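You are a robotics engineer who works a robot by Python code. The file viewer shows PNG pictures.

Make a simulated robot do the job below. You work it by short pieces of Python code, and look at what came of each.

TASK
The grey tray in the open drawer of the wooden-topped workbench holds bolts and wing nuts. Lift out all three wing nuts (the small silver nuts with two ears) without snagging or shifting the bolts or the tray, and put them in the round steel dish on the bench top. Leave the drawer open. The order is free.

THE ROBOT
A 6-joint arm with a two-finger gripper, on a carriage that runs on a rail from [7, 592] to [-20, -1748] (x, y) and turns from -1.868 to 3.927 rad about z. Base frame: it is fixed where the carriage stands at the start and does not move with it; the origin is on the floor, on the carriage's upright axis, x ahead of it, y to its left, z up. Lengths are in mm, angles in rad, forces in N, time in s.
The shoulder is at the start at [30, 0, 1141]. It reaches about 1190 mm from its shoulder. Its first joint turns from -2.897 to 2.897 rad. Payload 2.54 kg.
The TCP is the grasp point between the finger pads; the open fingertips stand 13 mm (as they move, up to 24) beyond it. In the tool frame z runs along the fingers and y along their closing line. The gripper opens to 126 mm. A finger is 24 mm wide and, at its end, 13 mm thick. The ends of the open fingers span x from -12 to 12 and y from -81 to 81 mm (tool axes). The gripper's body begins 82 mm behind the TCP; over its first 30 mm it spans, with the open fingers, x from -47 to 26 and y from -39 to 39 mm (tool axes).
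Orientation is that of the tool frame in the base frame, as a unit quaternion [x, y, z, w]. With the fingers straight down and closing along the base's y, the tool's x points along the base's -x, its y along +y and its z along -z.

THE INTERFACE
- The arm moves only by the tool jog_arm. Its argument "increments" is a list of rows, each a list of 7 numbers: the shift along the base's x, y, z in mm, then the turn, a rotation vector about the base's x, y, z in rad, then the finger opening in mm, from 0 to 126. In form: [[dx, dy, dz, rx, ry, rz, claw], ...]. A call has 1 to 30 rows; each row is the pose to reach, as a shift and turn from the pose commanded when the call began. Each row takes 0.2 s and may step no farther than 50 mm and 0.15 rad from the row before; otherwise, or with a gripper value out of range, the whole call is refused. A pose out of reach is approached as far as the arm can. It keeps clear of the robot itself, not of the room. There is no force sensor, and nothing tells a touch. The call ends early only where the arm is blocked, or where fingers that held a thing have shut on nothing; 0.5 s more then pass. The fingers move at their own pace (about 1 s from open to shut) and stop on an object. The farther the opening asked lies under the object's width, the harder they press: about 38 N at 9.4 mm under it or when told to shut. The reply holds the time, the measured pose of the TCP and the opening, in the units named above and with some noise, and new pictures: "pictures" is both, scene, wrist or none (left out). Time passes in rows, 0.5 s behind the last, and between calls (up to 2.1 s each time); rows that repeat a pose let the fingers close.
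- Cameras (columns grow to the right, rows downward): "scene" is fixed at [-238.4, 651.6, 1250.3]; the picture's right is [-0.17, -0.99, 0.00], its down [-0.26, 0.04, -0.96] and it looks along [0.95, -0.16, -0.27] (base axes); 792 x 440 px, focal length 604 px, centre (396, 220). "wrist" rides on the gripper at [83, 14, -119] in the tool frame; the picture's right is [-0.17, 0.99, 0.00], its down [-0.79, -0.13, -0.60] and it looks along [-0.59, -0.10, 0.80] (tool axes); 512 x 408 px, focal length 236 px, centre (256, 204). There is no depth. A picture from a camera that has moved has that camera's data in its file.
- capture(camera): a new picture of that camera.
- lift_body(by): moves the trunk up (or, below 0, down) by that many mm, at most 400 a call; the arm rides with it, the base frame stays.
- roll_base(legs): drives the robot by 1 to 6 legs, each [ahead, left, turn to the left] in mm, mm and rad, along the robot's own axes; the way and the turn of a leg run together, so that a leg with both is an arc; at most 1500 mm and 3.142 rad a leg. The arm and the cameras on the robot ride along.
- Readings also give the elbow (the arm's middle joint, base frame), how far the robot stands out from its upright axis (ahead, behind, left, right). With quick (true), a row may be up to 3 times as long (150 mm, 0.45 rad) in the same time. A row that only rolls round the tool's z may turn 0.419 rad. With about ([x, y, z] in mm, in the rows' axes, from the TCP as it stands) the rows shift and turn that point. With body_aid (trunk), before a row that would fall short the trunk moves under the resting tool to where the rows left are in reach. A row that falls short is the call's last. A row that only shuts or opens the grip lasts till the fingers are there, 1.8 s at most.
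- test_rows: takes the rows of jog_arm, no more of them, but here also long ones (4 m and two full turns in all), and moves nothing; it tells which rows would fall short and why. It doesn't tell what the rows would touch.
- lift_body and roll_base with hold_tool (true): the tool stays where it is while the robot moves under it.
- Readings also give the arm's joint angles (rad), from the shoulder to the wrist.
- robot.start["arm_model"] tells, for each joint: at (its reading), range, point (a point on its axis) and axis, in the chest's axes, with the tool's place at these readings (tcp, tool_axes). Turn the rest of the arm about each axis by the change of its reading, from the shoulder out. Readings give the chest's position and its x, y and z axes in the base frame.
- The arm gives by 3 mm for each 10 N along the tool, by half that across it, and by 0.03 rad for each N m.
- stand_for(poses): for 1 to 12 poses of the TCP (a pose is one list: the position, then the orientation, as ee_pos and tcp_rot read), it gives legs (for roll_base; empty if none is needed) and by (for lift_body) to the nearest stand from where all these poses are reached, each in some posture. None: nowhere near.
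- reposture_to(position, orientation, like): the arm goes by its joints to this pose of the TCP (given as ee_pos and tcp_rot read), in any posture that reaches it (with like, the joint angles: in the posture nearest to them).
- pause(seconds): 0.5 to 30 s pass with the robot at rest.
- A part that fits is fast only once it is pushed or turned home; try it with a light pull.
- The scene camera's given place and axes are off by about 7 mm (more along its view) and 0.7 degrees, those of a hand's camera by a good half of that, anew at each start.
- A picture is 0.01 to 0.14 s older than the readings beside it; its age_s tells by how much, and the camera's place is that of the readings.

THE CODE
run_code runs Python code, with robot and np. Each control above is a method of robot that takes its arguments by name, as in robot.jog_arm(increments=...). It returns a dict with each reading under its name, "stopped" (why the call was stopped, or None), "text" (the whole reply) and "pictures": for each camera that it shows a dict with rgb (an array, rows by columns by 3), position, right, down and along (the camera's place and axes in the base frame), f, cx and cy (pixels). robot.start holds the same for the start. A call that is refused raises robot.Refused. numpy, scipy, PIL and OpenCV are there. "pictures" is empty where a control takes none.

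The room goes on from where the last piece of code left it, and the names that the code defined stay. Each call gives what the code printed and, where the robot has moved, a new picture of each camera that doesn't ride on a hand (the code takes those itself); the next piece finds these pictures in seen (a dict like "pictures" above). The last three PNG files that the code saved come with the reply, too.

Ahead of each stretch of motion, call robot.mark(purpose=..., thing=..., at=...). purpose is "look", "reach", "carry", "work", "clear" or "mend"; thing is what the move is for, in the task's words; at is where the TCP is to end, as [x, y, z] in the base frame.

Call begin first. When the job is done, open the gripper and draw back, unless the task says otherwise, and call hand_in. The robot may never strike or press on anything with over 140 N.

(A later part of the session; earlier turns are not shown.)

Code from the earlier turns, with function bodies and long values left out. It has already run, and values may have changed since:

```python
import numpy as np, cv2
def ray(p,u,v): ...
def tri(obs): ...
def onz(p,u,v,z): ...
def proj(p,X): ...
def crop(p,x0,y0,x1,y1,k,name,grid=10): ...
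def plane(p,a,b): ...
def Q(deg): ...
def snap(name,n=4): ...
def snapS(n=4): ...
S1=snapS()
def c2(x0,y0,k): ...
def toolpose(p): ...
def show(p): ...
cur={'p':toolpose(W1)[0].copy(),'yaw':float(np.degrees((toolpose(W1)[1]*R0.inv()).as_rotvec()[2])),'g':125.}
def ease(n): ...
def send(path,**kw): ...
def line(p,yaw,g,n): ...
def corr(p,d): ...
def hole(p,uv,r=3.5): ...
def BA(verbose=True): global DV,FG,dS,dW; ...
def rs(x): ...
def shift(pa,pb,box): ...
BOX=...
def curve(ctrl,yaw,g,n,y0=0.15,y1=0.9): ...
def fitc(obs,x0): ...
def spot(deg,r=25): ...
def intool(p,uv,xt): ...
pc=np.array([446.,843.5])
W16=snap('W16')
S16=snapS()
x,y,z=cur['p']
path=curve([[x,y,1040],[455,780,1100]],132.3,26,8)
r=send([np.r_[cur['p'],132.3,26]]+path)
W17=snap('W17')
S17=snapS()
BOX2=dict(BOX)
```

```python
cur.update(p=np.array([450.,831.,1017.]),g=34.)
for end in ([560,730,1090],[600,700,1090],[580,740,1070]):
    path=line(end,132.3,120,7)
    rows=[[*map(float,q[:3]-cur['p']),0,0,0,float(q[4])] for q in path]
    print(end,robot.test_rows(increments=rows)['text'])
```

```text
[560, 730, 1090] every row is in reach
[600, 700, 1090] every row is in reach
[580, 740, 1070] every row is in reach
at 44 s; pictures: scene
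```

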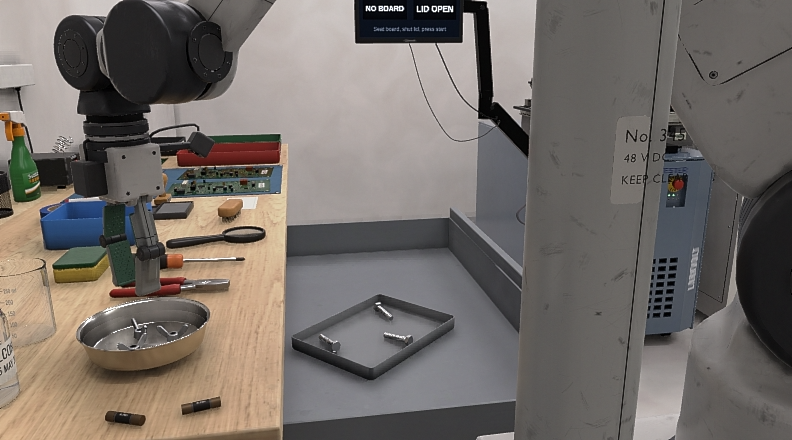

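```python
robot.mark(purpose='clear',thing='steel dish with the wing nuts',at=[560,730,1090])
r=send(line([560,730,1090],132.3,120,7));print(r['text'])
S18=snapS()
for k,bx in BOX2.items(): print(k,shift(S1,S18,bx))
crop(S18,50,270,470,400,3,'a.png',grid=0)
```

```text
stopped: None t 45.9 ee [560.1, 730.4, 1088.7] [0.916, -0.402, 0.0, -0.001] gap 118.4 trunk [-361.0, 129.0]
t: 45.9
ee_pos: [560.1, 730.4, 1088.7]
tcp_rot: [0.916, -0.402, 0.0, -0.001]
finger_gap: 118.4
joint angles: [-0.649, 0.476, 0.0, 2.112, 0.002, 1.567, -1.662]
elbow: [198.9, 456.5, 1537.2]
joints allow a turn about the tool's z of: [4.538, -1.222]
trunk travel left (down, up): [-361.0, 129.0]
robot x, y, heading: [1.8, 332.1, 0.005]
stands out: [623.0, 238.0, 492.0, 2311.0]
chest position: [4.6, 331.1, 1140.5]
chest axes: [[1.0, 0.0017, 0.0], [-0.0017, 1.0, -0.0001], [0.0, 0.0001, 1.0]]
near (array([-0.2, -0.1]), array([0.5, 0.3, 0. ]), 0.98)
right (array([0.1, 0. ]), array([-0. , -0.2,  0. ]), 0.99)
b2 (array([ 0. , -0.2]), array([ 1. , -0.2,  0. ]), 0.96)
b1 (array([ 0.2, -0.5]), array([ 1.8, -0.6,  0. ]), 0.92)
b3 (array([ 0.5, -0.1]), array([ 0.4, -1.1,  0. ]), 0.97)
left (array([ 0.1, -0.2]), array([ 0.9, -0.2,  0. ]), 0.99)
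dish (array([0., 0.]), array([0., 0., 0.]), 0.98)
bottle (array([0., 0.]), array([0., 0., 0.]), 0.98)
beaker (array([0., 0.]), array([0., 0., 0.]), 1.0)
drawer (array([0., 0.]), array([0., 0., 0.]), 1.0)
at 46 s; pictures: scene, a.png
```

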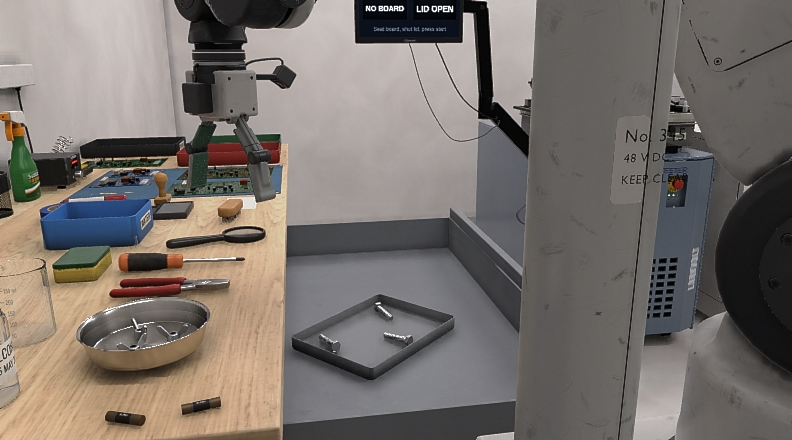

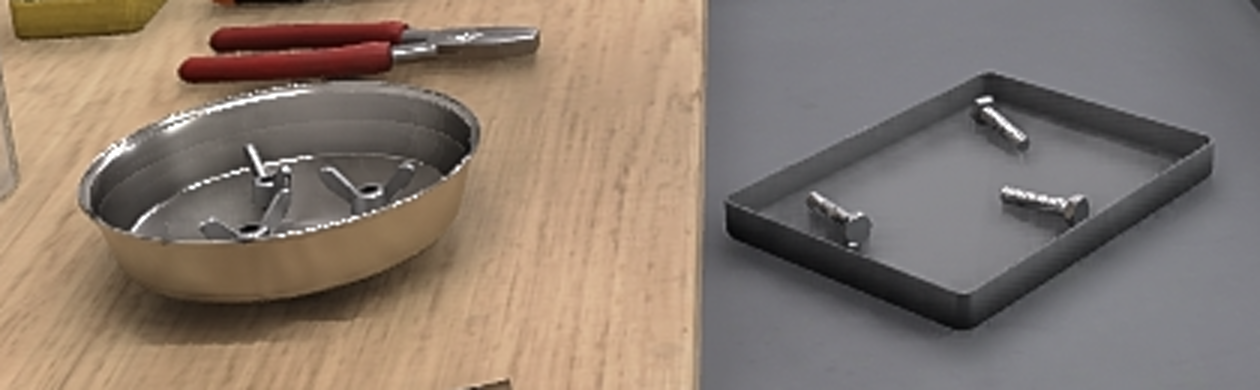

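Request:
hand_in()

```text
Handed in.
```

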